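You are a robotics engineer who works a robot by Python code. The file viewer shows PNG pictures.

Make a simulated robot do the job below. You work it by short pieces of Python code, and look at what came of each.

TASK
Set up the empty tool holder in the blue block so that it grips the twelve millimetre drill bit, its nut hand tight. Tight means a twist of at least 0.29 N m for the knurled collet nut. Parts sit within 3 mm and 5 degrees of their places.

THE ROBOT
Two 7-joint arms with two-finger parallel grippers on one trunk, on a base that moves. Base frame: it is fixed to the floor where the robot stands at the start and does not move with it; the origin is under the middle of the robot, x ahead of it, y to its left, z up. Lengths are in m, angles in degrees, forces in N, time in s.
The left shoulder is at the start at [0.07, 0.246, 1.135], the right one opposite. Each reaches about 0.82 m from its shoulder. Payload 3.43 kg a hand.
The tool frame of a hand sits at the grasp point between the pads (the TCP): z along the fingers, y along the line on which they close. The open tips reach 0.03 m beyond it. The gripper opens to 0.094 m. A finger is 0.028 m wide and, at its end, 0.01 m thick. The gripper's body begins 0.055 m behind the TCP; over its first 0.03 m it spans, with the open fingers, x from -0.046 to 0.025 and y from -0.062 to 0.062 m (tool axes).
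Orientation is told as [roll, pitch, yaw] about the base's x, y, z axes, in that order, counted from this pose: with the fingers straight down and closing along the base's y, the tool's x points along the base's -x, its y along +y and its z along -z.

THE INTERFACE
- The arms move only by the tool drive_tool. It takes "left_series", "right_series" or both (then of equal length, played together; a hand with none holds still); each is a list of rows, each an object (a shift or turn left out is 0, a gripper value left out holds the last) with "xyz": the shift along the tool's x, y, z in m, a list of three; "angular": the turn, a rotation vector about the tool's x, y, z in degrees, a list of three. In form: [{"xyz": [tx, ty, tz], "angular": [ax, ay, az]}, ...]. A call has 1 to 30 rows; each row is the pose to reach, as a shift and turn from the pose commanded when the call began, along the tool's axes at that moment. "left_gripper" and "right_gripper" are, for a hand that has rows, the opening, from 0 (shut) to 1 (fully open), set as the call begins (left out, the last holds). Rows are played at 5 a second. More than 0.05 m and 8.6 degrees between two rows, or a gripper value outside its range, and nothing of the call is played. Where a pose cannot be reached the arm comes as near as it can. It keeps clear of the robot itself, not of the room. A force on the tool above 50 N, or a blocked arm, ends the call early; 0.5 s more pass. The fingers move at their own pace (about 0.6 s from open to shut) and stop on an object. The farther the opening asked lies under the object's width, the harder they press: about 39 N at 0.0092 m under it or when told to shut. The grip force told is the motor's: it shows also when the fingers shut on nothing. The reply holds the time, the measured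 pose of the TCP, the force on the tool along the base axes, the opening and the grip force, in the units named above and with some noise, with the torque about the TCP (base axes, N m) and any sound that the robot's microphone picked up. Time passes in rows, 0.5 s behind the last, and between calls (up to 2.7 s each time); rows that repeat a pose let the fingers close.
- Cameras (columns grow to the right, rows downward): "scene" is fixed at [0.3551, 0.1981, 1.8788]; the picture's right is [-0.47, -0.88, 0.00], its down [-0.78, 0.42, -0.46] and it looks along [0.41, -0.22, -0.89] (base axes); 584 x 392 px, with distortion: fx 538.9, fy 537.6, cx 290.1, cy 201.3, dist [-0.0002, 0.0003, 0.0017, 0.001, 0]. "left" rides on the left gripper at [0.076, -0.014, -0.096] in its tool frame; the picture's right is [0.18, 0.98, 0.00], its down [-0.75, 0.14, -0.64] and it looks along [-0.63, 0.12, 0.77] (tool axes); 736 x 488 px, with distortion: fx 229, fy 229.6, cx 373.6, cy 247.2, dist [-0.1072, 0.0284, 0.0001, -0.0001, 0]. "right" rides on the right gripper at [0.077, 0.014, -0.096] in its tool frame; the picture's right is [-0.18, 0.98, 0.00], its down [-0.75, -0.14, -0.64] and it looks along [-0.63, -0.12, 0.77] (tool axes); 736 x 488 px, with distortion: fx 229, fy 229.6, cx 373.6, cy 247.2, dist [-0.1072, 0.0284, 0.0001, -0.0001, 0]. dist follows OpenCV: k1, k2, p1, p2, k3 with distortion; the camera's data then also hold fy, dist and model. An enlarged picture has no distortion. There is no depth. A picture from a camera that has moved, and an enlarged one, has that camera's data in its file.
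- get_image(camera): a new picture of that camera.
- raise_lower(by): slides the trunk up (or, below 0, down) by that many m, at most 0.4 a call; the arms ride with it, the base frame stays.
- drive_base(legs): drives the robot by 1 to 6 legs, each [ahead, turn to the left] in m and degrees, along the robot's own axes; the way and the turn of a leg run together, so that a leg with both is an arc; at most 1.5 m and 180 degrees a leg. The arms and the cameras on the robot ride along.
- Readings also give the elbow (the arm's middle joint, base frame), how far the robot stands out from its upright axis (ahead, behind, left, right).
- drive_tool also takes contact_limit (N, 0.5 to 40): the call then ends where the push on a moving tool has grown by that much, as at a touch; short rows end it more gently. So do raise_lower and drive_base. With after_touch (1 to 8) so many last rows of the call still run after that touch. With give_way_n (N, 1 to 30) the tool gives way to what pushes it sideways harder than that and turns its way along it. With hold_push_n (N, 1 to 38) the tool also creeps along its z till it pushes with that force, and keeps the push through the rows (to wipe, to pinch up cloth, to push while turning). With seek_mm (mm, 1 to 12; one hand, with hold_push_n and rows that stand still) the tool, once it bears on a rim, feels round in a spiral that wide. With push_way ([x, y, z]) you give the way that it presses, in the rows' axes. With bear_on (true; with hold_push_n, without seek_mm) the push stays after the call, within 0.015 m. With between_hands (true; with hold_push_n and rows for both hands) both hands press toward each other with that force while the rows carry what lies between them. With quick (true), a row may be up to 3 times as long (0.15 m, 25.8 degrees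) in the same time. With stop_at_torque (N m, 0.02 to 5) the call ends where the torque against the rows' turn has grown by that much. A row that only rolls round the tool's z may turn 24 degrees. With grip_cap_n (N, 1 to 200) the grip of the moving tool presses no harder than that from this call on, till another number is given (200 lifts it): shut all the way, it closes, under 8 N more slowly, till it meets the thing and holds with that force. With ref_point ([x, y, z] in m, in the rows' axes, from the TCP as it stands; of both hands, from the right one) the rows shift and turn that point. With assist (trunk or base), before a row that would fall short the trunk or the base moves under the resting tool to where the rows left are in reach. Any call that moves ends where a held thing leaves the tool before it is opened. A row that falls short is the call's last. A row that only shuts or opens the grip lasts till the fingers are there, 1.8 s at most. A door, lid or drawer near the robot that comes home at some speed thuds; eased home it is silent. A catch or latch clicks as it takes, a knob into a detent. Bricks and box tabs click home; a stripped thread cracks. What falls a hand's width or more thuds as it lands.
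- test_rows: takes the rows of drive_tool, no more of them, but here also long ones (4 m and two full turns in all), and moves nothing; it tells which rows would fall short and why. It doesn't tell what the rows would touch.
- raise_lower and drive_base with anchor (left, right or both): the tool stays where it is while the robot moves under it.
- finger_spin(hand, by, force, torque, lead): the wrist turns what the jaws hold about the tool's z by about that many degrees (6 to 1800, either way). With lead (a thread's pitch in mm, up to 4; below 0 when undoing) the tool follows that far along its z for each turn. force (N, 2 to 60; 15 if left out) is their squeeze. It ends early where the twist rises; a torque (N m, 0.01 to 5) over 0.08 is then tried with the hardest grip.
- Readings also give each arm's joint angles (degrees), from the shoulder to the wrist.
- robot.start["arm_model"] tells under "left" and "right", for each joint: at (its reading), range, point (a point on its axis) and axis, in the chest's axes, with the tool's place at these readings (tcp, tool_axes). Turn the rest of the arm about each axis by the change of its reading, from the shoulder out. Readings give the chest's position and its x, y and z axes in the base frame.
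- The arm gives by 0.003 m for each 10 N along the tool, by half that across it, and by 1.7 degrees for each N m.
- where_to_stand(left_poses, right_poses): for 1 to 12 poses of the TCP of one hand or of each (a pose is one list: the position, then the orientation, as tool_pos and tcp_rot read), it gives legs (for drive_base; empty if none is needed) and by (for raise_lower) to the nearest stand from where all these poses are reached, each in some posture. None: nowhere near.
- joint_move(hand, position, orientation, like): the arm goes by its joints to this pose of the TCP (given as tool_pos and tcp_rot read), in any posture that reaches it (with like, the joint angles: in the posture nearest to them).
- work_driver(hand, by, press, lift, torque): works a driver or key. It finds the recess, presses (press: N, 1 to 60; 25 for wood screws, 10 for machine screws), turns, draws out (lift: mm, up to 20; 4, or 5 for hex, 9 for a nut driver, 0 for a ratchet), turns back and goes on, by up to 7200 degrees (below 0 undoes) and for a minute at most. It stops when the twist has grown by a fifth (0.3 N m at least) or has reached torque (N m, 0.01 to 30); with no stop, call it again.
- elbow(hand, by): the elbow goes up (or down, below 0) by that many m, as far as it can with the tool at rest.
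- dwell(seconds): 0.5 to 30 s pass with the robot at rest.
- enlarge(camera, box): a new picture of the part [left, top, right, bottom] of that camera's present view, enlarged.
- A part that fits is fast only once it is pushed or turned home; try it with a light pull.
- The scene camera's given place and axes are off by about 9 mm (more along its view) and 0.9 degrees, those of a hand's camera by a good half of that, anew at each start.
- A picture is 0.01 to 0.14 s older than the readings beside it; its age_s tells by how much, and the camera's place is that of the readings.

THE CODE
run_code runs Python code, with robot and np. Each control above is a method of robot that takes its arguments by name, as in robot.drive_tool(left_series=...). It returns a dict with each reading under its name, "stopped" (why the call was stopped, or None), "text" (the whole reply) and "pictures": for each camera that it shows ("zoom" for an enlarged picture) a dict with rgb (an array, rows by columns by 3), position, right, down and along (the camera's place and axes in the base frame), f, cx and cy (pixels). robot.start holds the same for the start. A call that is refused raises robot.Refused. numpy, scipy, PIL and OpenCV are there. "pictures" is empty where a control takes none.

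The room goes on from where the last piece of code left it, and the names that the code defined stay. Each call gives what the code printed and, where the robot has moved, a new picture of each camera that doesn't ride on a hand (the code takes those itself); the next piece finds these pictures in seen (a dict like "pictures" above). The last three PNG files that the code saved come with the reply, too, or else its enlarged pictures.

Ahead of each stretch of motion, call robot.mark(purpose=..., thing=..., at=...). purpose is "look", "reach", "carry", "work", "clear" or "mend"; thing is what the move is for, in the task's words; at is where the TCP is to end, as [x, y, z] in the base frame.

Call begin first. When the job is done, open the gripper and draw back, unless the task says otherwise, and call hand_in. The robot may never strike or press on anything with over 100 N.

Request:
begin()

```text
The code runs in /workdir/runs/start0.
time: 0.0
left_tool_pos: [0.2589, 0.1396, 1.2015]
left_tcp_rot: [0.0, 0.0, 0.1]
left_ft_force: [1.0, -1.0, -0.2]
left_moment: [-0.01, 0.0, -0.01]
left_width: 0.094
left_gripper_force: 0.0
left_joint angles: [136.2, 51.2, 97.6, 126.5, 92.5, 132.0, -144.0]
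left_elbow: [0.2104, 0.4536, 1.2839]
right_tool_pos: [0.3485, -0.0866, 1.1554]
right_tcp_rot: [0.1, 0.1, 0.0]
right_ft_force: [-0.3, 0.2, 0.0]
right_moment: [0.04, -0.01, 0.02]
right_width: 0.0942
right_gripper_force: 0.1
right_joint angles: [169.6, 23.8, 46.8, 115.7, 2.3, -90.7, 79.9]
right_elbow: [0.1399, -0.3437, 1.4025]
trunk travel left (down, up): [-0.715, 0.125]
robot x, y, heading: [0.0026, 0.001, 0.1]
stands out: [0.404, 0.272, 0.52, 0.416]
chest position: [-0.0004, 0.0003, 1.1343]
chest axes: [[1.0, 0.0, -0.0001], [0.0, 1.0, 0.0], [0.0001, 0.0, 1.0]]
at 0 s; pictures: scene
```

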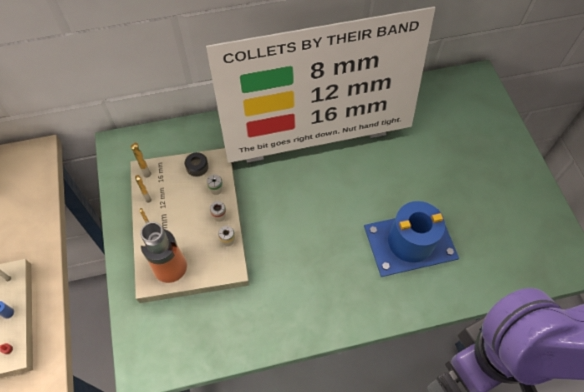

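```python
from PIL import Image
import json
print(robot.start.keys())
print(robot.start['text'] if 'text' in robot.start else '')
print(robot.start['arm_model'])
p=robot.start['pictures']['scene']
print({k:v for k,v in p.items() if k!='rgb'})
z1=robot.enlarge(camera='scene',box=[110,130,260,310])
print({k:v for k,v in z1['pictures']['zoom'].items() if k!='rgb'}, z1['pictures']['zoom']['rgb'].shape)
z2=robot.enlarge(camera='scene',box=[350,180,480,290])
```

```text
dict_keys(['stopped', 'text', 'time', 'left_tool_pos', 'left_tcp_rot', 'left_ft_force', 'left_moment', 'left_width', 'left_gripper_force', 'left_joint angles', 'left_elbow', 'right_tool_pos', 'right_tcp_rot', 'right_ft_force', 'right_moment', 'right_width', 'right_gripper_force', 'right_joint angles', 'right_elbow', 'trunk travel left (down, up)', 'robot x, y, heading', 'stands out', 'chest position', 'chest axes', 'pictures', 'arm_model'])
time: 0.0
left_tool_pos: [0.2589, 0.1396, 1.2015]
left_tcp_rot: [0.0, 0.0, 0.1]
left_ft_force: [1.0, -1.0, -0.2]
left_moment: [-0.01, 0.0, -0.01]
left_width: 0.094
left_gripper_force: 0.0
left_joint angles: [136.2, 51.2, 97.6, 126.5, 92.5, 132.0, -144.0]
left_elbow: [0.2104, 0.4536, 1.2839]
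right_tool_pos: [0.3485, -0.0866, 1.1554]
right_tcp_rot: [0.1, 0.1, 0.0]
right_ft_force: [-0.3, 0.2, 0.0]
right_moment: [0.04, -0.01, 0.02]
right_width: 0.0942
right_gripper_force: 0.1
right_joint angles: [169.6, 23.8, 46.8, 115.7, 2.3, -90.7, 79.9]
right_elbow: [0.1399, -0.3437, 1.4025]
trunk travel left (down, up): [-0.715, 0.125]
robot x, y, heading: [0.0026, 0.001, 0.1]
stands out: [0.404, 0.272, 0.52, 0.416]
chest position: [-0.0004, 0.0003, 1.1343]
chest axes: [[1.0, 0.0, -0.0001], [0.0, 1.0, 0.0], [0.0001, 0.0, 1.0]]
{'left': {'at': [136.24, 51.2, 97.56, 126.48, 92.47, 132.04, -143.98], 'range': [[-66.0, 170.0], [-23.0, 147.0], [-147.0, 147.0], [2.0, 144.0], [-164.0, 164.0], [-164.0, 164.0], [-172.0, 172.0]], 'point': [[0.0699, 0.177, 0.0001], [0.0699, 0.2462, 0.0001], [0.1075, 0.3139, 0.0394], [0.2084, 0.4534, 0.1504], [0.2367, 0.358, 0.1997], [0.2585, 0.139, 0.2572], [0.2584, 0.139, 0.2022]], 'axis': [[0.0, -1.0, 0.0], [-0.7223, 0.0, 0.6916], [-0.4334, -0.7793, -0.4526], [0.7869, -0.0824, -0.6115], [-0.0956, 0.9628, -0.2527], [0.5089, 0.7011, 0.4994], [0.0003, 0.0008, 1.0]], 'slides': [False, False, False, False, False, False, False], 'tcp': [0.2584, 0.1389, 0.0672], 'tool_axes': [[-1.0, -0.0007, 0.0003], [-0.0007, 1.0, -0.0008], [-0.0003, -0.0008, -1.0]]}, 'right': {'at': [169.6, 23.76, 46.8, 115.67, 2.32, -90.69, 79.92], 'range': [[-66.0, 170.0], [-23.0, 147.0], [-147.0, 147.0], [2.0, 144.0], [-164.0, 164.0], [-164.0, 164.0], [-172.0, 172.0]], 'point': [[0.0699, -0.1771, 0.0001], [0.0699, -0.2463, 0.0001], [0.0842, -0.2813, 0.0783], [0.1393, -0.3432, 0.2656], [0.2154, -0.2624, 0.266], [0.348, -0.0859, 0.2112], [0.348, -0.0859, 0.1562]], 'axis': [[0.0, -1.0, 0.0], [0.9836, 0.0, -0.1804], [0.1651, -0.403, 0.9002], [-0.6672, 0.6265, 0.4029], [0.5831, 0.7758, -0.2409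], [0.8527, -0.1514, -0.5], [0.0002, 0.0001, -1.0]], 'slides': [False, False, False, False, False, False, False], 'tcp': [0.3481, -0.0859, 0.0212], 'tool_axes': [[-1.0, 0.0, -0.0002], [0.0, 1.0, 0.0001], [0.0002, 0.0001, -1.0]]}}
{'position': array([0.3551, 0.1981, 1.8788]), 'right': array([-0.47  , -0.8826,  0.    ]), 'down': array([-0.7841,  0.4176, -0.4591]), 'along': array([ 0.4052, -0.2158, -0.8884]), 'f': 538.9, 'cx': 290.1, 'cy': 201.3, 'fy': 537.6, 'dist': array([-0.0002,  0.0003,  0.0017,  0.001 ,  0.    ]), 'model': 'radial', 'age_s': 0.091}
{'position': array([0.3551, 0.1981, 1.8788]), 'right': array([-0.47  , -0.8826,  0.    ]), 'down': array([-0.7841,  0.4176, -0.4591]), 'along': array([ 0.4052, -0.2158, -0.8884]), 'f': 1168.8, 'cx': 520.2, 'cy': 155.3, 'age_s': 0.091} (391, 584, 3)
at 0 s; pictures: 002_zoom.png, 003_zoom.png
```

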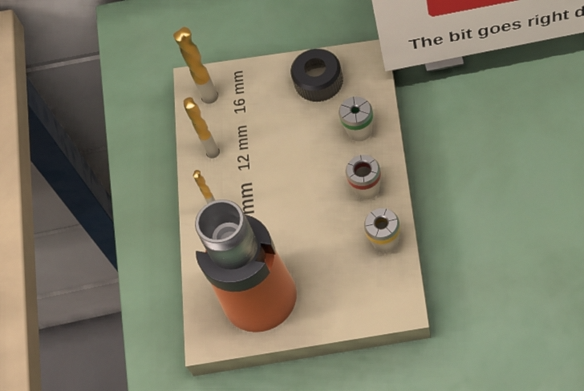

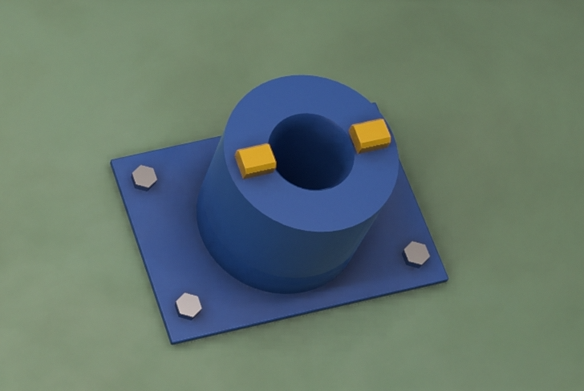

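```python
import cv2
def save(img,name,scale=1):
    im=Image.fromarray(np.asarray(img).astype(np.uint8))
    if scale!=1: im=im.resize((int(im.width*scale),int(im.height*scale)),Image.LANCZOS)
    im.save(name)
Z={}
def zoom(cam,box,name=None):
    z=robot.enlarge(camera=cam,box=box)['pictures']['zoom']
    if name: Z[name]=z
    return z
a=zoom('scene',[115,215,212,288],'holder')
b=zoom('scene',[165,145,250,200],'nut')
c=zoom('scene',[180,195,265,252],'collet')
d=zoom('scene',[100,138,200,225],'drills')
print([x['rgb'].shape for x in (a,b,c,d)])
save(np.vstack([np.hstack([a['rgb'],b['rgb']]),np.hstack([c['rgb'],d['rgb']])]),'m.png',1.5)
L=robot.get_image(camera='left')['pictures']['left'];R=robot.get_image(camera='right')['pictures']['right']
save(L['rgb'],'l.png',1.5);save(R['rgb'],'r.png',1.5)
```

```text
[(391, 584, 3), (391, 584, 3), (391, 584, 3), (391, 584, 3)]
at 0 s; pictures: m.png, l.png, r.png
```

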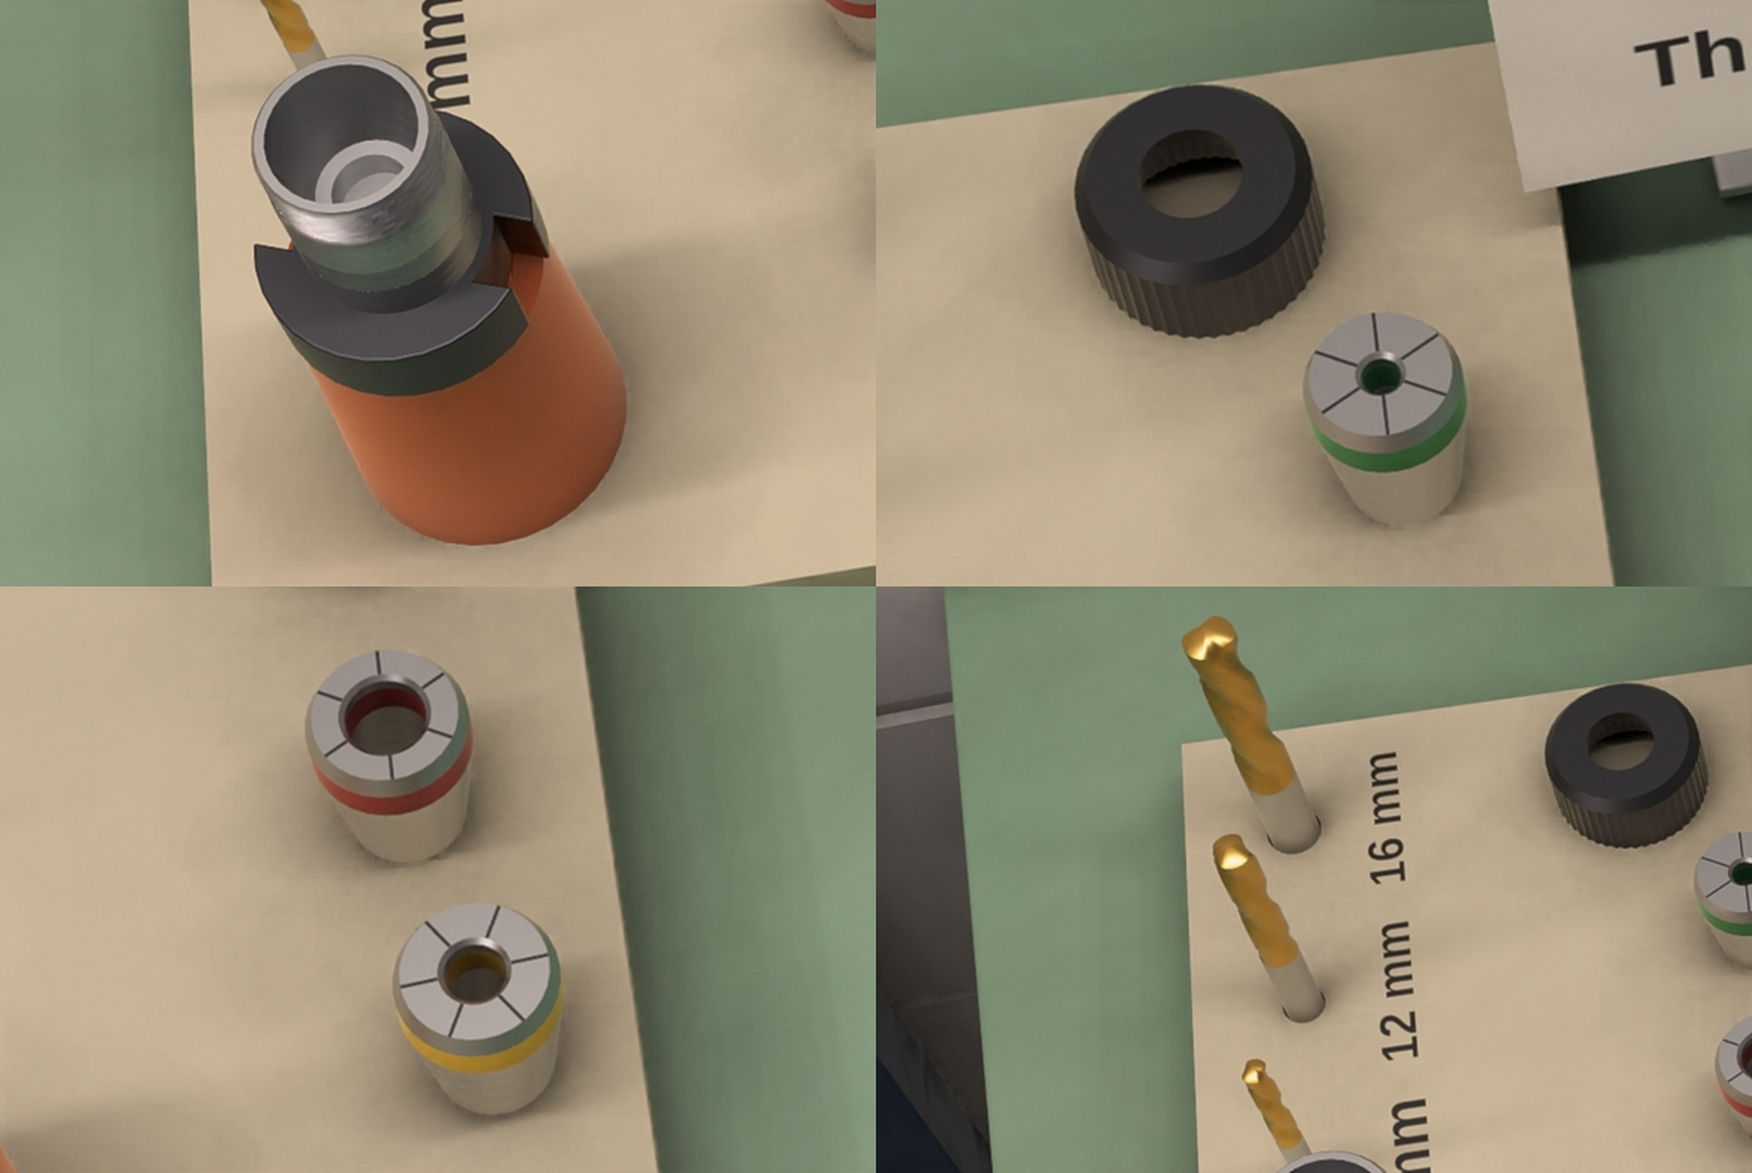

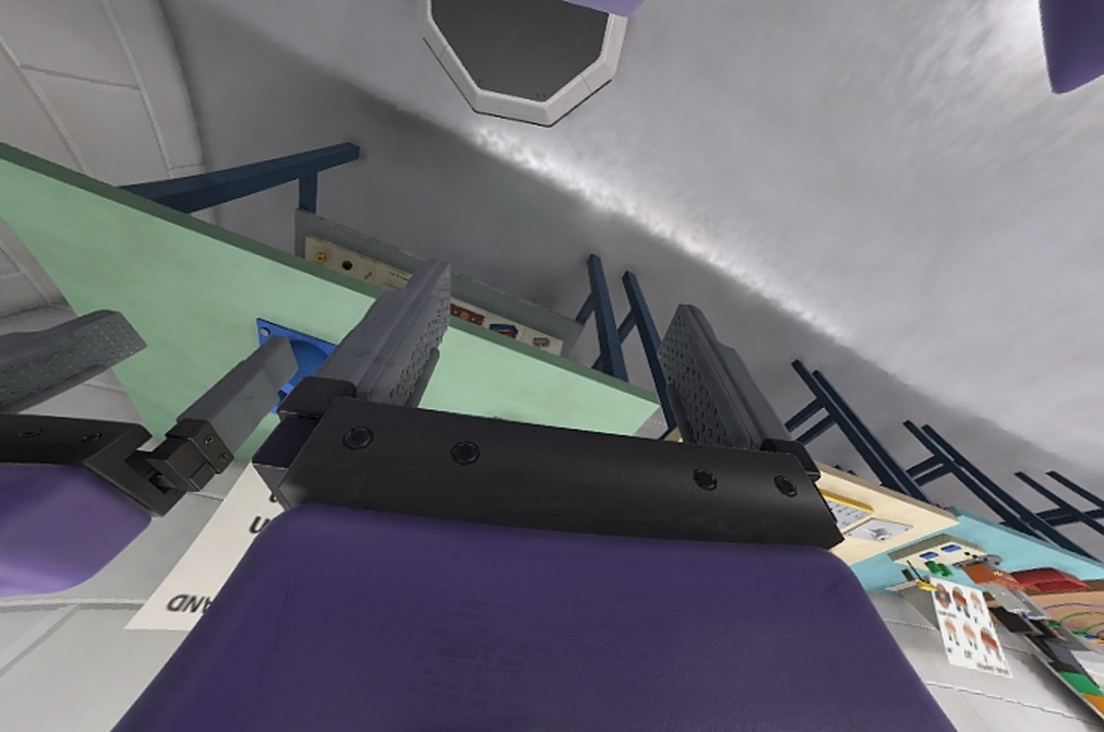

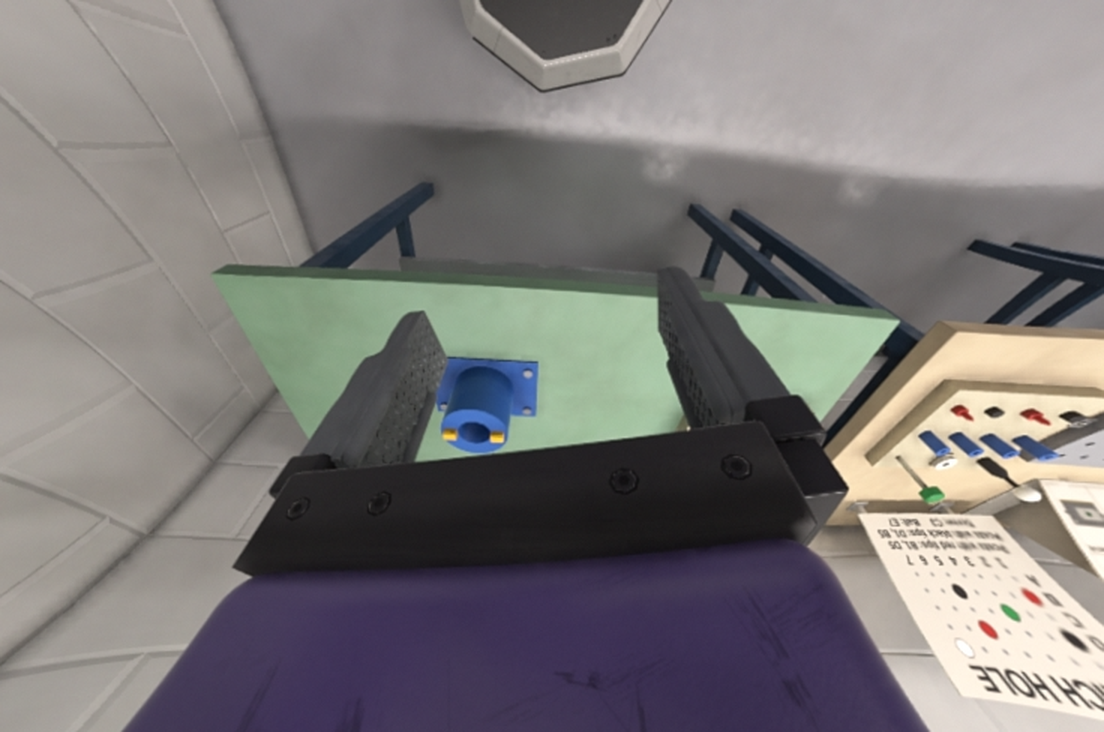

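```python
from scipy.spatial.transform import Rotation as Rot
from scipy.optimize import least_squares
np.set_printoptions(precision=4,suppress=True,linewidth=150)
def ray(p,u,v):
    f=p['f'];fy=p.get('fy',f)
    if 'dist' in p and p['dist'] is not None:
        K=np.array([[f,0,p['cx']],[0,fy,p['cy']],[0,0,1.]])
        xy=cv2.undistortPointsIter(np.array([[[u,v]]],float),K,np.array(p['dist'],float),None,None,(3,100,1e-9))[0,0]
    else: xy=np.array([(u-p['cx'])/f,(v-p['cy'])/fy])
    d=np.array(p['along'])+xy[0]*np.array(p['right'])+xy[1]*np.array(p['down'])
    return np.array(p['position']),d/np.linalg.norm(d)
def proj(p,X):
    X=np.atleast_2d(X)-np.array(p['position'])
    z=X@np.array(p['along']);x=X@np.array(p['right'])/z;y=X@np.array(p['down'])/z
    if 'dist' in p and p['dist'] is not None:
        k1,k2,p1,p2,k3=p['dist'];r2=x*x+y*y;s=1+k1*r2+k2*r2**2+k3*r2**3
        x,y=x*s+2*p1*x*y+p2*(r2+2*x*x),y*s+p1*(r2+2*y*y)+2*p2*x*y
    return np.stack([p['cx']+p['f']*x,p['cy']+p.get('fy',p['f'])*y],-1)
def onz(p,u,v,z):
    o,d=ray(p,u,v);return o+d*(z-o[2])/d[2]
def tri(obs):
    A=np.zeros((3,3));b=np.zeros(3);rs=[ray(*o) for o in obs]
    for o,d in rs:
        M=np.eye(3)-np.outer(d,d);A+=M;b+=M@o
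    X=np.linalg.solve(A,b)
    return X,[np.linalg.norm(np.cross(X-o,d)) for o,d in rs]
S0=robot.start['pictures']['scene'];R0=R;L0=L
e=zoom('right',[265,225,390,310],'blockR0')
f_=zoom('scene',[355,195,475,282],'blockS')
save(e['rgb'],'a.png',2);save(f_['rgb'],'b.png',2.5)
save(S0['rgb'],'c.png',2.5)
print(e['rgb'].shape,{k:v for k,v in e.items() if k!='rgb'})
```

```text
(486, 736, 3) {'position': array([ 0.2712, -0.0713,  1.2532]), 'right': array([0.1843, 0.9829, 0.0019]), 'down': array([ 0.7536, -0.1426,  0.6417]), 'along': array([ 0.6309, -0.1168, -0.767 ]), 'f': 1274.1, 'cx': 633.6, 'cy': 126.5, 'age_s': 0.092}
at 0 s; pictures: a.png, b.png, c.png
```

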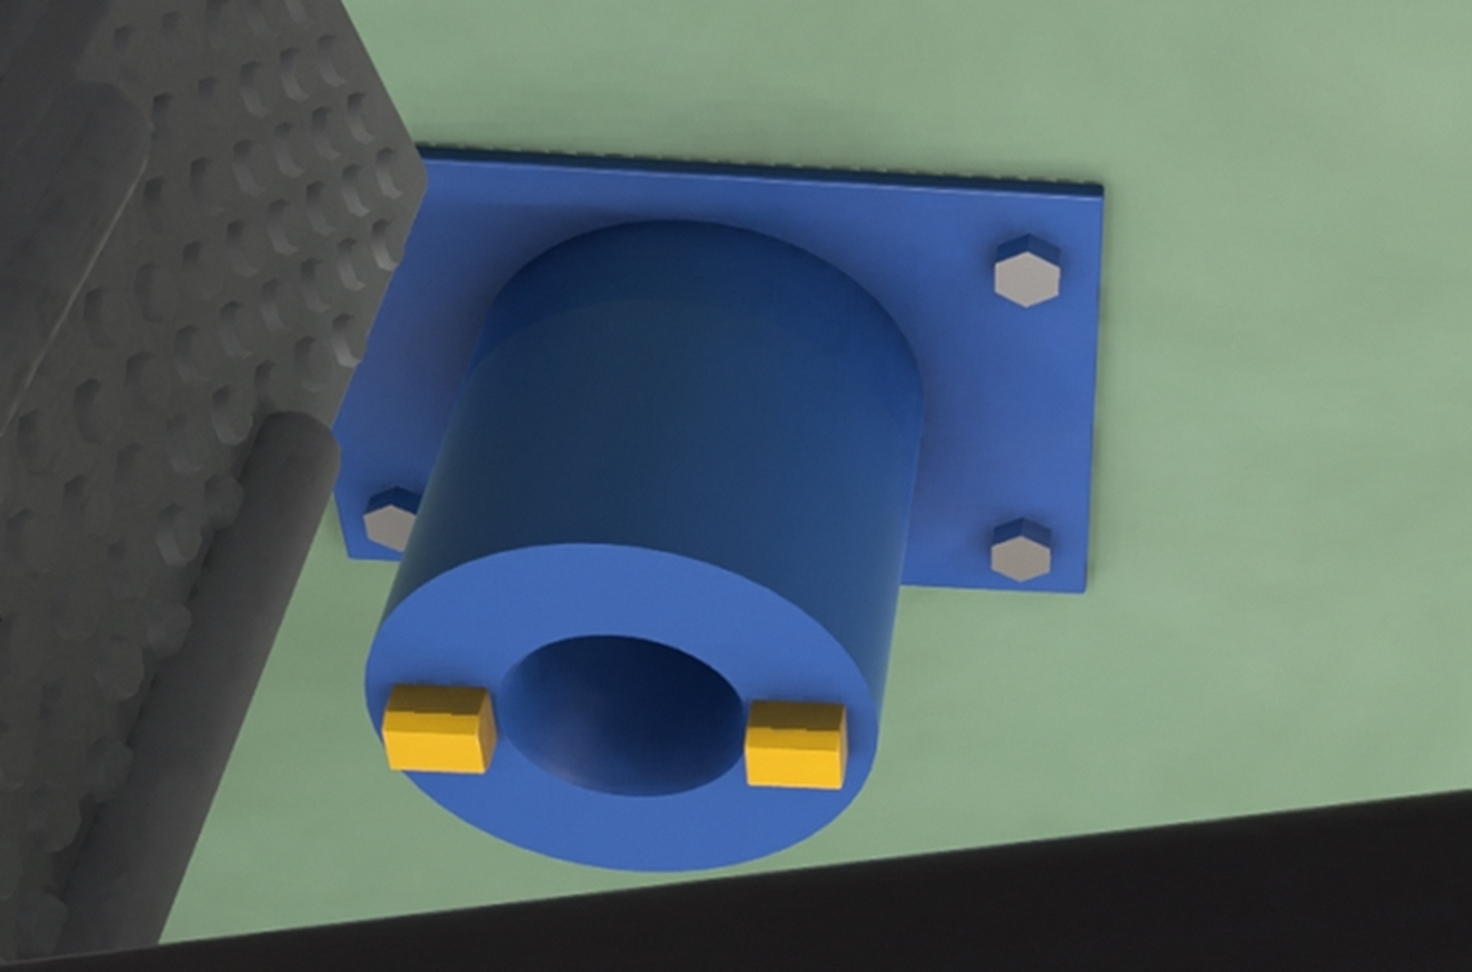

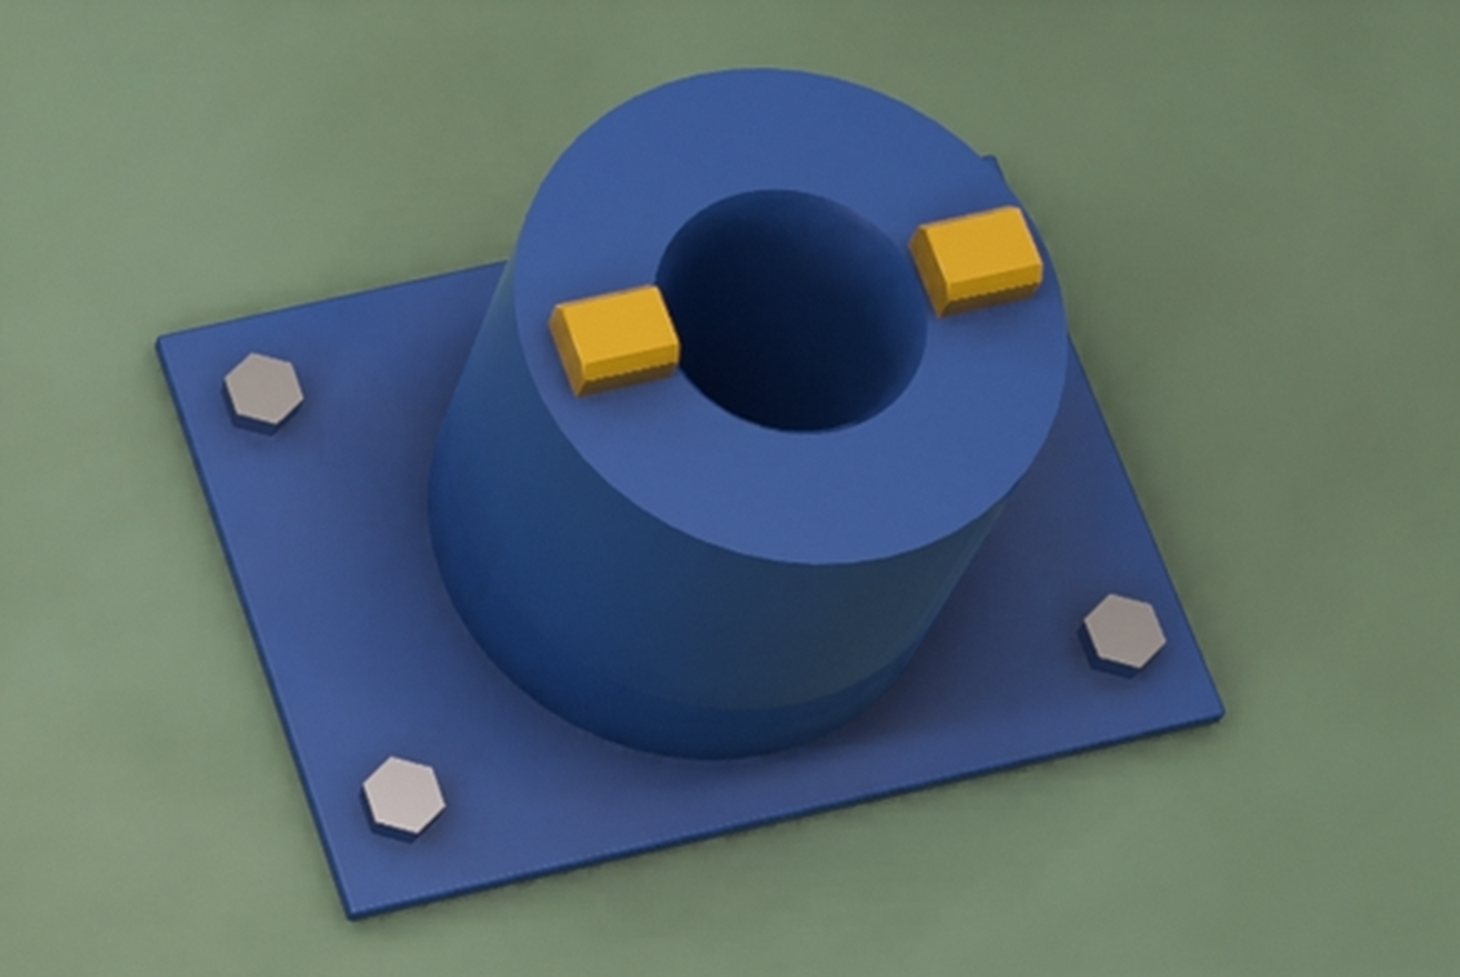

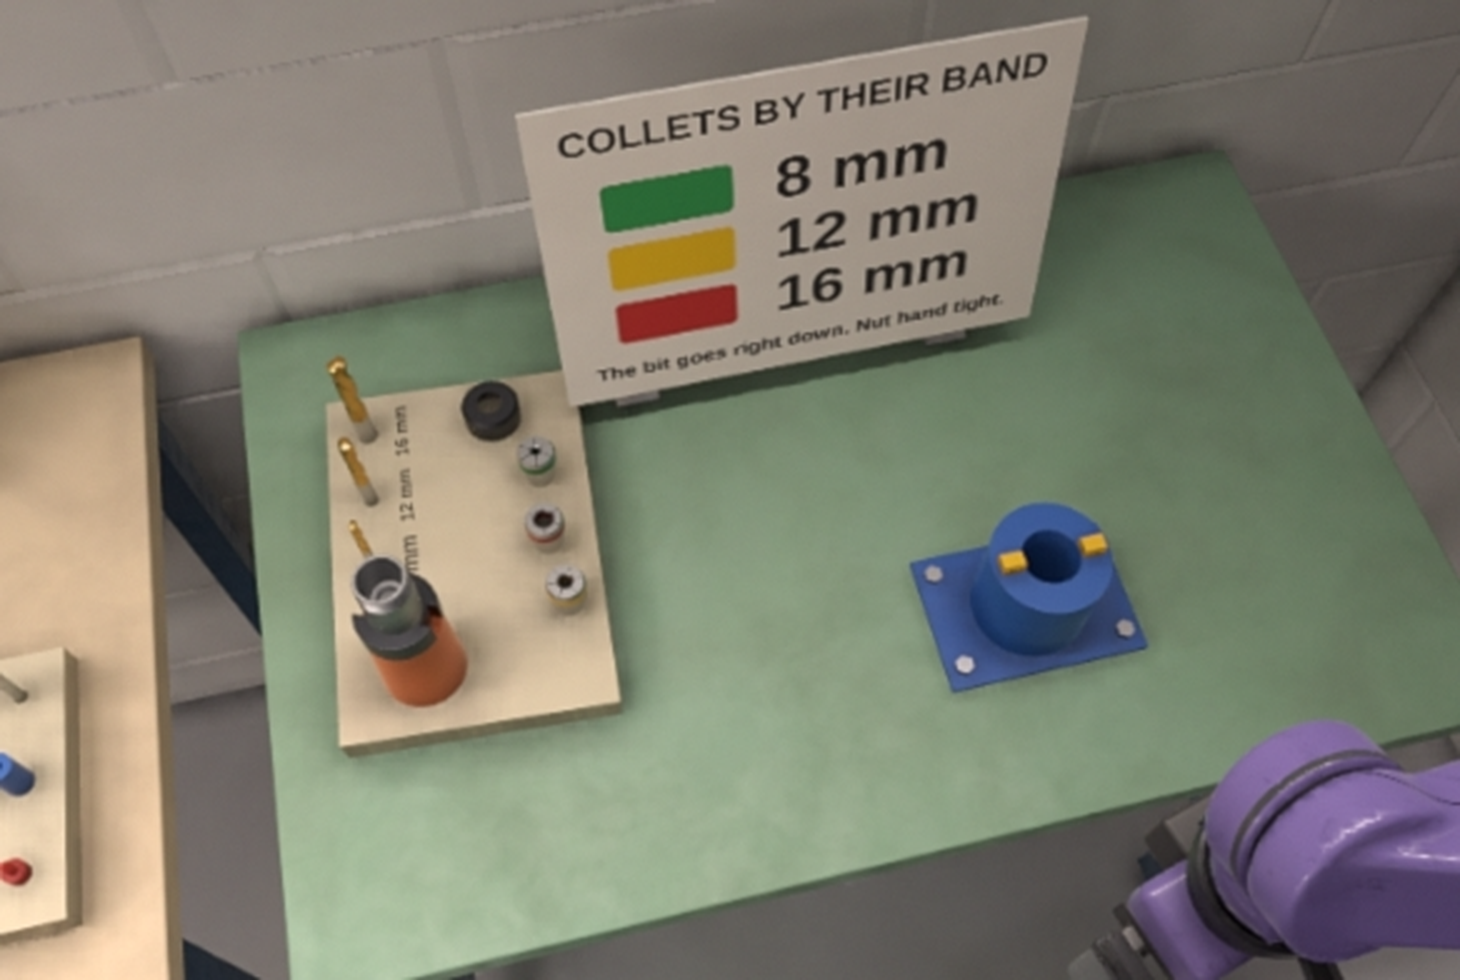

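```python
def P(p,U,V,s): return (p,(U+.5)/s-.5,(V+.5)/s-.5)
bR,bS=Z['blockR0'],Z['blockS']
pts={'boltNL':((1027,279),(404,795)),'boltFL':((1021,558),(264,388)),'cornNL':((1103,198),(351,912)),'cornFL':((1086,592),(159,338)),'cornFR':((349,557),(995,155)),
'keyL':((793,762),(616,326)),'keyR':((434,746),(979,246)),'hole':((622,715),(791,311))}
for k,(r_,s_) in pts.items():
    print(k,*tri([P(bR,*r_,2),P(bS,*s_,2.5)]))
```

```text
boltNL [ 0.6112 -0.1748  0.8303] [np.float64(0.013498201780455368), np.float64(0.013498201780455368)]
boltFL [ 0.691  -0.1949  0.8354] [np.float64(0.014271920055855838), np.float64(0.014271920055855845)]
cornNL [ 0.5995 -0.1564  0.8206] [np.float64(0.012997378624259063), np.float64(0.012997378624259042)]
cornFL [ 0.7117 -0.1847  0.829 ] [np.float64(0.014052276751030976), np.float64(0.014052276751030969)]
cornFR [ 0.6601 -0.3444  0.841 ] [np.float64(0.015694164590804055), np.float64(0.01569416459080401)]
keyL [ 0.6388 -0.219   0.9345] [np.float64(0.014360293950572799), np.float64(0.014360293950572856)]
keyR [ 0.6183 -0.2813  0.9391] [np.float64(0.014963899864188904), np.float64(0.014963899864188982)]
hole [ 0.6279 -0.2506  0.9276] [np.float64(0.014564556392083391), np.float64(0.014564556392083476)]
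at 0 s; pictures: none, as the robot has not moved
```

```python
zt=0.825
for k,(u,v,z) in {'tblFL':(238,332,zt),'tblFR':(1222,152,zt),'tblN1':(420,978,zt),'tblN2':(1190,788,zt),'trayNL':(341,746,zt+.02),'trayNR':(620,702,zt+.02),'trayFL':(327,404,zt+.02),
 'stand':(424,665,zt+.02),'yel':(568,598,zt+.02),'red':(547,538,zt+.02),'nut':(492,415,zt+.02),'d12':(371,499,zt+.02),'d16':(367,435,zt+.02),'signL':(570,405,zt+.02),'signR':(1030,316,zt+.02),'plateNL':(952,690,zt),'plateNR':(1146,647,zt),'plateFL':(911,563,zt)}.items():
    print(k,onz(*P(S0,u,v,2.5),z))
print(tri([P(S0,1222,152,2.5),P(R0,1,1,1.5)]))
for k,(u,v) in {'NR':(213,274),'NL':(899,320)}.items(): print(k,onz(*P(R0,u,v,1.5),zt))
print(tri([P(R0,899,320,1.5),P(L0,659,403,1.5)]))
print(tri([P(bR,1103,198,2),P(L0,257,319,1.5)]))
```

```text
tblFL [1.2144 0.2626 0.825 ]
tblFR [ 0.956 -0.694  0.825]
tblN1 [0.5918 0.3303 0.825 ]
tblN2 [ 0.4389 -0.2632  0.825 ]
trayNL [0.7794 0.3169 0.845 ]
trayNR [0.7084 0.1063 0.845 ]
trayFL [1.085  0.2159 0.845 ]
stand [0.8118 0.2333 0.845 ]
yel [0.8105 0.1048 0.845 ]
red [0.8695 0.0971 0.845 ]
nut [1.0044 0.0896 0.845 ]
d12 [0.9756 0.216  0.845 ]
d16 [1.0377 0.1958 0.845 ]
signL [0.9811 0.0235 0.845 ]
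signR [ 0.8681 -0.3957  0.845 ]
plateNL [ 0.5965 -0.1407  0.825 ]
plateNR [ 0.5526 -0.3037  0.825 ]
plateFL [ 0.7104 -0.1715  0.825 ]
(array([0.4007, 0.1875, 1.6694]), [np.float64(0.12961002331735083), np.float64(0.12961002331735078)])
NR [ 0.3558 -0.5879  0.825 ]
NL [0.6196 0.4054 0.825 ]
(array([0.6168, 0.4025, 0.8266]), [np.float64(0.0011500939218073863), np.float64(0.0011500939218074926)])
(array([ 0.3887, -0.1108,  1.0685]), [np.float64(0.019823267003474008), np.float64(0.019823267003474192)])
at 0 s; pictures: none, as the robot has not moved
```

```python
n_=np.array([np.cos(np.radians(15)),-np.sin(np.radians(15)),0]);t_=np.array([-n_[1],n_[0],0])
for k,(l_,r_) in {'legR foot':((352,150),(428,188)),'legL foot':((594,257),(694,208)),'shelfR':((296,209),(401,258)),'base c':((548,126),(624,76)),'base c2':((477,113),(543,91))}.items():
    X,e_=tri([P(L0,*l_,1.5),P(R0,*r_,1.5)]);print(k,X,np.round(e_,4),'n,t',round(X@n_,3),round(X@t_,3))
poses=[[0.80,0.22,0.97,0,0,-15],[0.80,0.22,1.08,0,0,-15],[0.80,0.09,0.88,0,0,-15],[0.995,0.075,0.875,0,0,-15],[0.965,0.2,0.92,0,0,-15],[0.965,0.2,1.05,0,0,-15],[0.628,-0.25,0.97,0,0,-15],[0.628,-0.25,1.1,0,0,-15],[0.628,-0.25,1.0,0,0,-75],[0.628,-0.25,1.0,0,0,45]]
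r=robot.where_to_stand(left_poses=poses);print(r['text'])
r=robot.where_to_stand(right_poses=poses);print(r['text'])
a=zoom('left',[180,0,460,250]);b=zoom('right',[230,0,520,220])
```

```text
legR foot [ 0.4328 -0.5693 -0.0408] [0.0041 0.0041] n,t 0.565 -0.438
legL foot [ 0.6778  0.3543 -0.0584] [0.0018 0.0018] n,t 0.563 0.518
shelfR [ 0.5667 -0.6239  0.2441] [0.0028 0.0028] n,t 0.709 -0.456
base c [0.2482 0.0993 0.1542] [0.0007 0.0007] n,t 0.214 0.16
base c2 [ 0.2473 -0.1079  0.1294] [0.0063 0.0063] n,t 0.267 -0.04
legs: [[0.0, -31.0], [0.4373, 0.0], [0.0, 16.0]]
by: 0.0
legs: [[0.0, 31.0], [0.4373, 0.0], [0.0, -16.0]]
by: 0.0
at 0 s; pictures: scene, 014_zoom.png, 015_zoom.png
```

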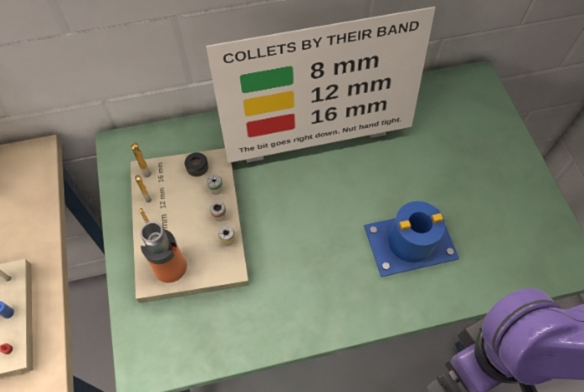

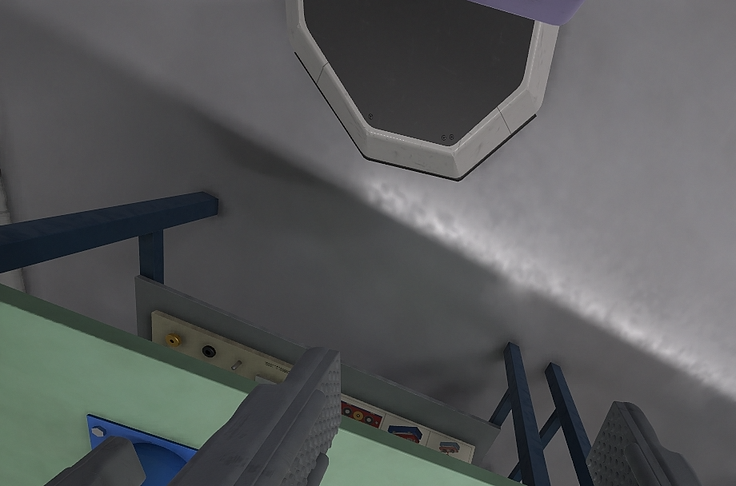

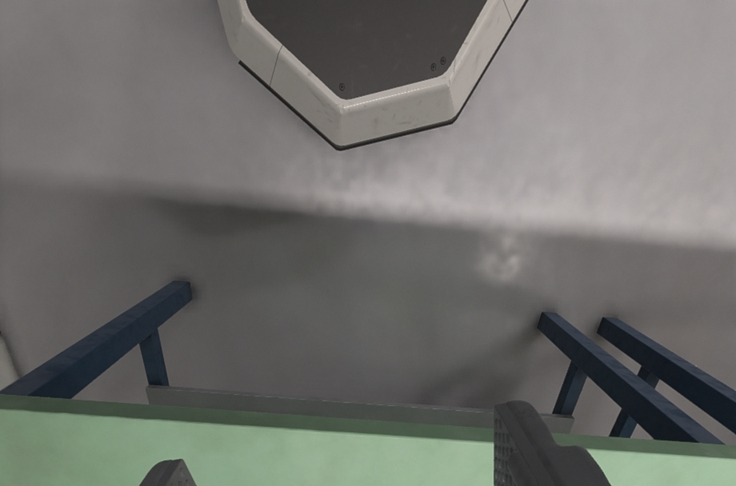

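```python
AM=robot.start['arm_model']
def fk(q,hand='left',allp=False):
    m=AM[hand];Rm=np.eye(3);t=np.zeros(3);ps=[]
    for i in range(7):
        p=np.array(m['point'][i]);a=np.array(m['axis'][i]);a=a/np.linalg.norm(a)
        ps.append(Rm@p+t)
        Ri=Rot.from_rotvec(a*np.radians(q[i]-m['at'][i])).as_matrix()
        t=t+Rm@(p-Ri@p);Rm=Rm@Ri
    X=Rm@np.array(m['tcp'])+t;A=Rm@np.array(m['tool_axes']).T
    return (X,A,ps) if allp else (X,A)
RZ0=np.diag([-1.,1,-1])
def Rof(rpy): return Rot.from_euler('xyz',rpy,degrees=True).as_matrix()@RZ0
def ik(X,A,q0,hand='left'):
    rg=np.array(AM[hand]['range'])
    def f(q):
        x,a=fk(q,hand);return np.r_[(x-X)*1000,np.degrees(Rot.from_matrix(a@A.T).as_rotvec())*3,(q-q0)*0.01]
    s=least_squares(f,np.clip(q0,rg[:,0]+.1,rg[:,1]-.1),bounds=(rg[:,0],rg[:,1]));return s.x,np.linalg.norm(s.fun[:6])
for u in (330,373,420,460): print(onz(L0,u,2,0.825),onz(L0,u,2,0.2))
def tryst(s,turn,dz=0,yaw=-15):
    th=np.radians(turn);c=s*np.sinc(th/2/np.pi);B=np.array([c*np.cos(th/2),c*np.sin(th/2),1.1343+dz]);Rb=Rot.from_euler('z',th).as_matrix()
    print('stand',B,B@n_,B@t_,'right tcp',B+Rb@np.array(AM['right']['tcp']),'left tcp',B+Rb@np.array(AM['left']['tcp']))
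    q=np.array(AM['left']['at']);cur=np.r_[B+Rb@np.array(AM['left']['tcp']),turn]
    for nm,p in [('overH',[0.80,0.22,1.08,yaw]),('H',[0.80,0.22,.97,yaw]),('overB',[.628,-.25,1.08,yaw]),('B',[.628,-.25,.97,yaw]),('col',[.8,.09,.88,yaw]),('B',[.628,-.25,1.0,yaw]),('drill',[.965,.2,.91,yaw]),('B',[.628,-.25,1.1,yaw]),('nut',[.995,.075,.875,yaw]),('B',[.628,-.25,1.0,yaw]),('B+',[.628,-.25,1.0,yaw+60]),('B-',[.628,-.25,1.0,yaw-60])]:
        p=np.array(p,float)
        for a in np.linspace(0,1,7)[1:]:
            w=cur+(p-cur)*a;q,e=ik(Rb.T@(w[:3]-B),Rb.T@Rof([0,0,w[3]]),q)
        cur=p;print(nm,np.round(q),round(e,1),'elbow',np.round(B+Rb@fk(q,allp=True)[2][3],2))
tryst(0.31,-45);tryst(0.31,-35)
```

```text
[0.1139 0.0444 0.825 ] [ 0.0236 -0.0608  0.2   ]
[0.1023 0.1079 0.825 ] [-0.0033  0.0864  0.2   ]
[0.0889 0.1772 0.825 ] [-0.0345  0.247   0.2   ]
[0.077  0.2362 0.825 ] [-0.062   0.3839  0.2   ]
stand [ 0.2791 -0.1156  1.1343] 0.29950910881203835 -0.039431122225279974 right tcp [ 0.4645 -0.4225  1.1555] left tcp [ 0.56   -0.2001  1.2015]
overH [  58.  147.  118.  126.   71.   98. -172.] 101.0 elbow [0.5  0.27 1.27]
H [  44.  147.  103.  128.   80.   69. -172.] 61.5 elbow [0.52 0.25 1.3 ]
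overB [ 102.   54.  104.  130.   65.  130. -117.] 0.0 elbow [0.79 0.03 1.18]
B [  89.   57.   97.  137.   55.  116. -109.] 0.0 elbow [0.79 0.04 1.13]
col [  65.  131.   91.  131.   69.   78. -172.] 0.0 elbow [0.56 0.28 1.21]
B [ 107.   57.   84.  136.   68.  109. -107.] 0.0 elbow [0.79 0.05 1.19]
drill [  24.  125.  115.  101.   90.   56. -172.] 53.1 elbow [0.65 0.22 1.27]
B [  87.   48.  123.  128.   44.  153. -131.] 0.0 elbow [0.79 0.   1.14]
nut [   3.  112.  143.   92.   90.   65. -172.] 25.3 elbow [0.71 0.19 1.23]
B [  67.   51.  124.  136.   34.  144. -126.] 0.0 elbow [0.79 0.02 1.07]
B+ [ 59.  47. 131. 136.  18. 159. -79.] 0.0 elbow [0.78 0.01 1.04]
B- [  89.   57.  102.  136.   56.  121. -172.] 0.0 elbow [0.79 0.04 1.14]
stand [ 0.2911 -0.0918  1.1343] 0.30491201130086487 -0.013312745917526658 right tcp [ 0.527  -0.3618  1.1555] left tcp [ 0.5824 -0.1262  1.2015]
overH [  44.  147.  132.  131.   88.   84. -172.] 69.1 elbow [0.47 0.3  1.31]
H [  34.  143.  120.  132.   90.   63. -172.] 38.2 elbow [0.51 0.29 1.32]
overB [  87.   30.  116.  118.   40.  148. -131.] 0.0 elbow [0.78 0.02 1.14]
B [  72.   33.  111.  124.   31.  137. -125.] 0.0 elbow [0.77 0.04 1.06]
col [  55.  112.  107.  131.   65.   82. -163.] 0.0 elbow [0.6  0.33 1.19]
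B [  80.   34.  109.  123.   41.  133. -122.] 0.0 elbow [0.78 0.04 1.1 ]
drill [   2.  119.  146.   99.   90.   62. -172.] 40.7 elbow [0.66 0.27 1.26]
B [  87.   28.  120.  116.   32.  159. -139.] 0.0 elbow [0.77 0.01 1.14]
nut [ 141.   65.   10.   87.   90.   70. -172.] 16.5 elbow [0.72 0.22 1.21]
B [ 140.   25.   54.  123.  107.   73. -107.] 0.0 elbow [0.7  0.04 1.33]
B+ [145.  21.  49. 123. 113.  68. -49.] 0.0 elbow [0.68 0.04 1.35]
B- [ 137.   27.   56.  123.  103.   75. -166.] 0.0 elbow [0.71 0.05 1.32]
at 0 s; pictures: none, as the robot has not moved
```

```python
cs=[(570,405),(1030,316),(1087,17),(516,116)]
for zb in (0.835,0.85,0.865,0.88):
    A_=onz(*P(S0,*cs[0],2.5),zb);B_=onz(*P(S0,*cs[1],2.5),zb)
    def f(v):
        return np.r_[(proj(S0,[B_+v,A_+v])-np.array([P(S0,*cs[2],2.5)[1:],P(S0,*cs[3],2.5)[1:]])).ravel(),1000*v@(B_-A_)]
    s=least_squares(f,[0,0,.25]);v=s.x
    print(zb,'A n,t',A_@n_,A_@t_,'B',B_@n_,B_@t_,'up n,z',v@n_,v[2],s.fun)
    print(proj(L0,[B_+v,B_])*1.5)
a=zoom('scene',[170,115,290,195],'signfoot');save(a['rgb'],'a.png',2.5)
save(Z['holder']['rgb'],'b.png',2.5)
```

```text
0.835 A n,t 0.9478839162180002 0.27656674944517257 B 0.9472178075673794 -0.16180064468123617 up n,z 0.0597357530402443 0.3064840958054484 [ 0.0653  0.3316 -0.5548 -0.2168  0.6344]
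[[167.0908 597.1545]
 [277.9224 435.8626]]
0.85 A n,t 0.9384545852905584 0.27666288567326114 B 0.9377980490003125 -0.15540491953582986 up n,z 0.058930229216964614 0.3020259081656262 [ 0.065   0.3314 -0.5373 -0.2201  0.6302]
[[163.4608 603.855 ]
 [276.5738 439.5396]]
0.865 A n,t 0.9290252543631169 0.2767590219013498 B 0.9283782904332462 -0.14900919439042365 up n,z 0.05812320578239791 0.29756924609910174 [ 0.0647  0.3312 -0.5199 -0.2234  0.6255]
[[159.547  610.956 ]
 [275.1723 443.3685]]
0.88 A n,t 0.9195959234356756 0.27685515812943856 B 0.9189585318661795 -0.14261346924501742 up n,z 0.05731459864440192 0.2931141951633601 [ 0.0644  0.331  -0.5024 -0.2267  0.6202]
[[155.3112 618.5025]
 [273.7146 447.359 ]]
at 0 s; pictures: a.png, b.png
```

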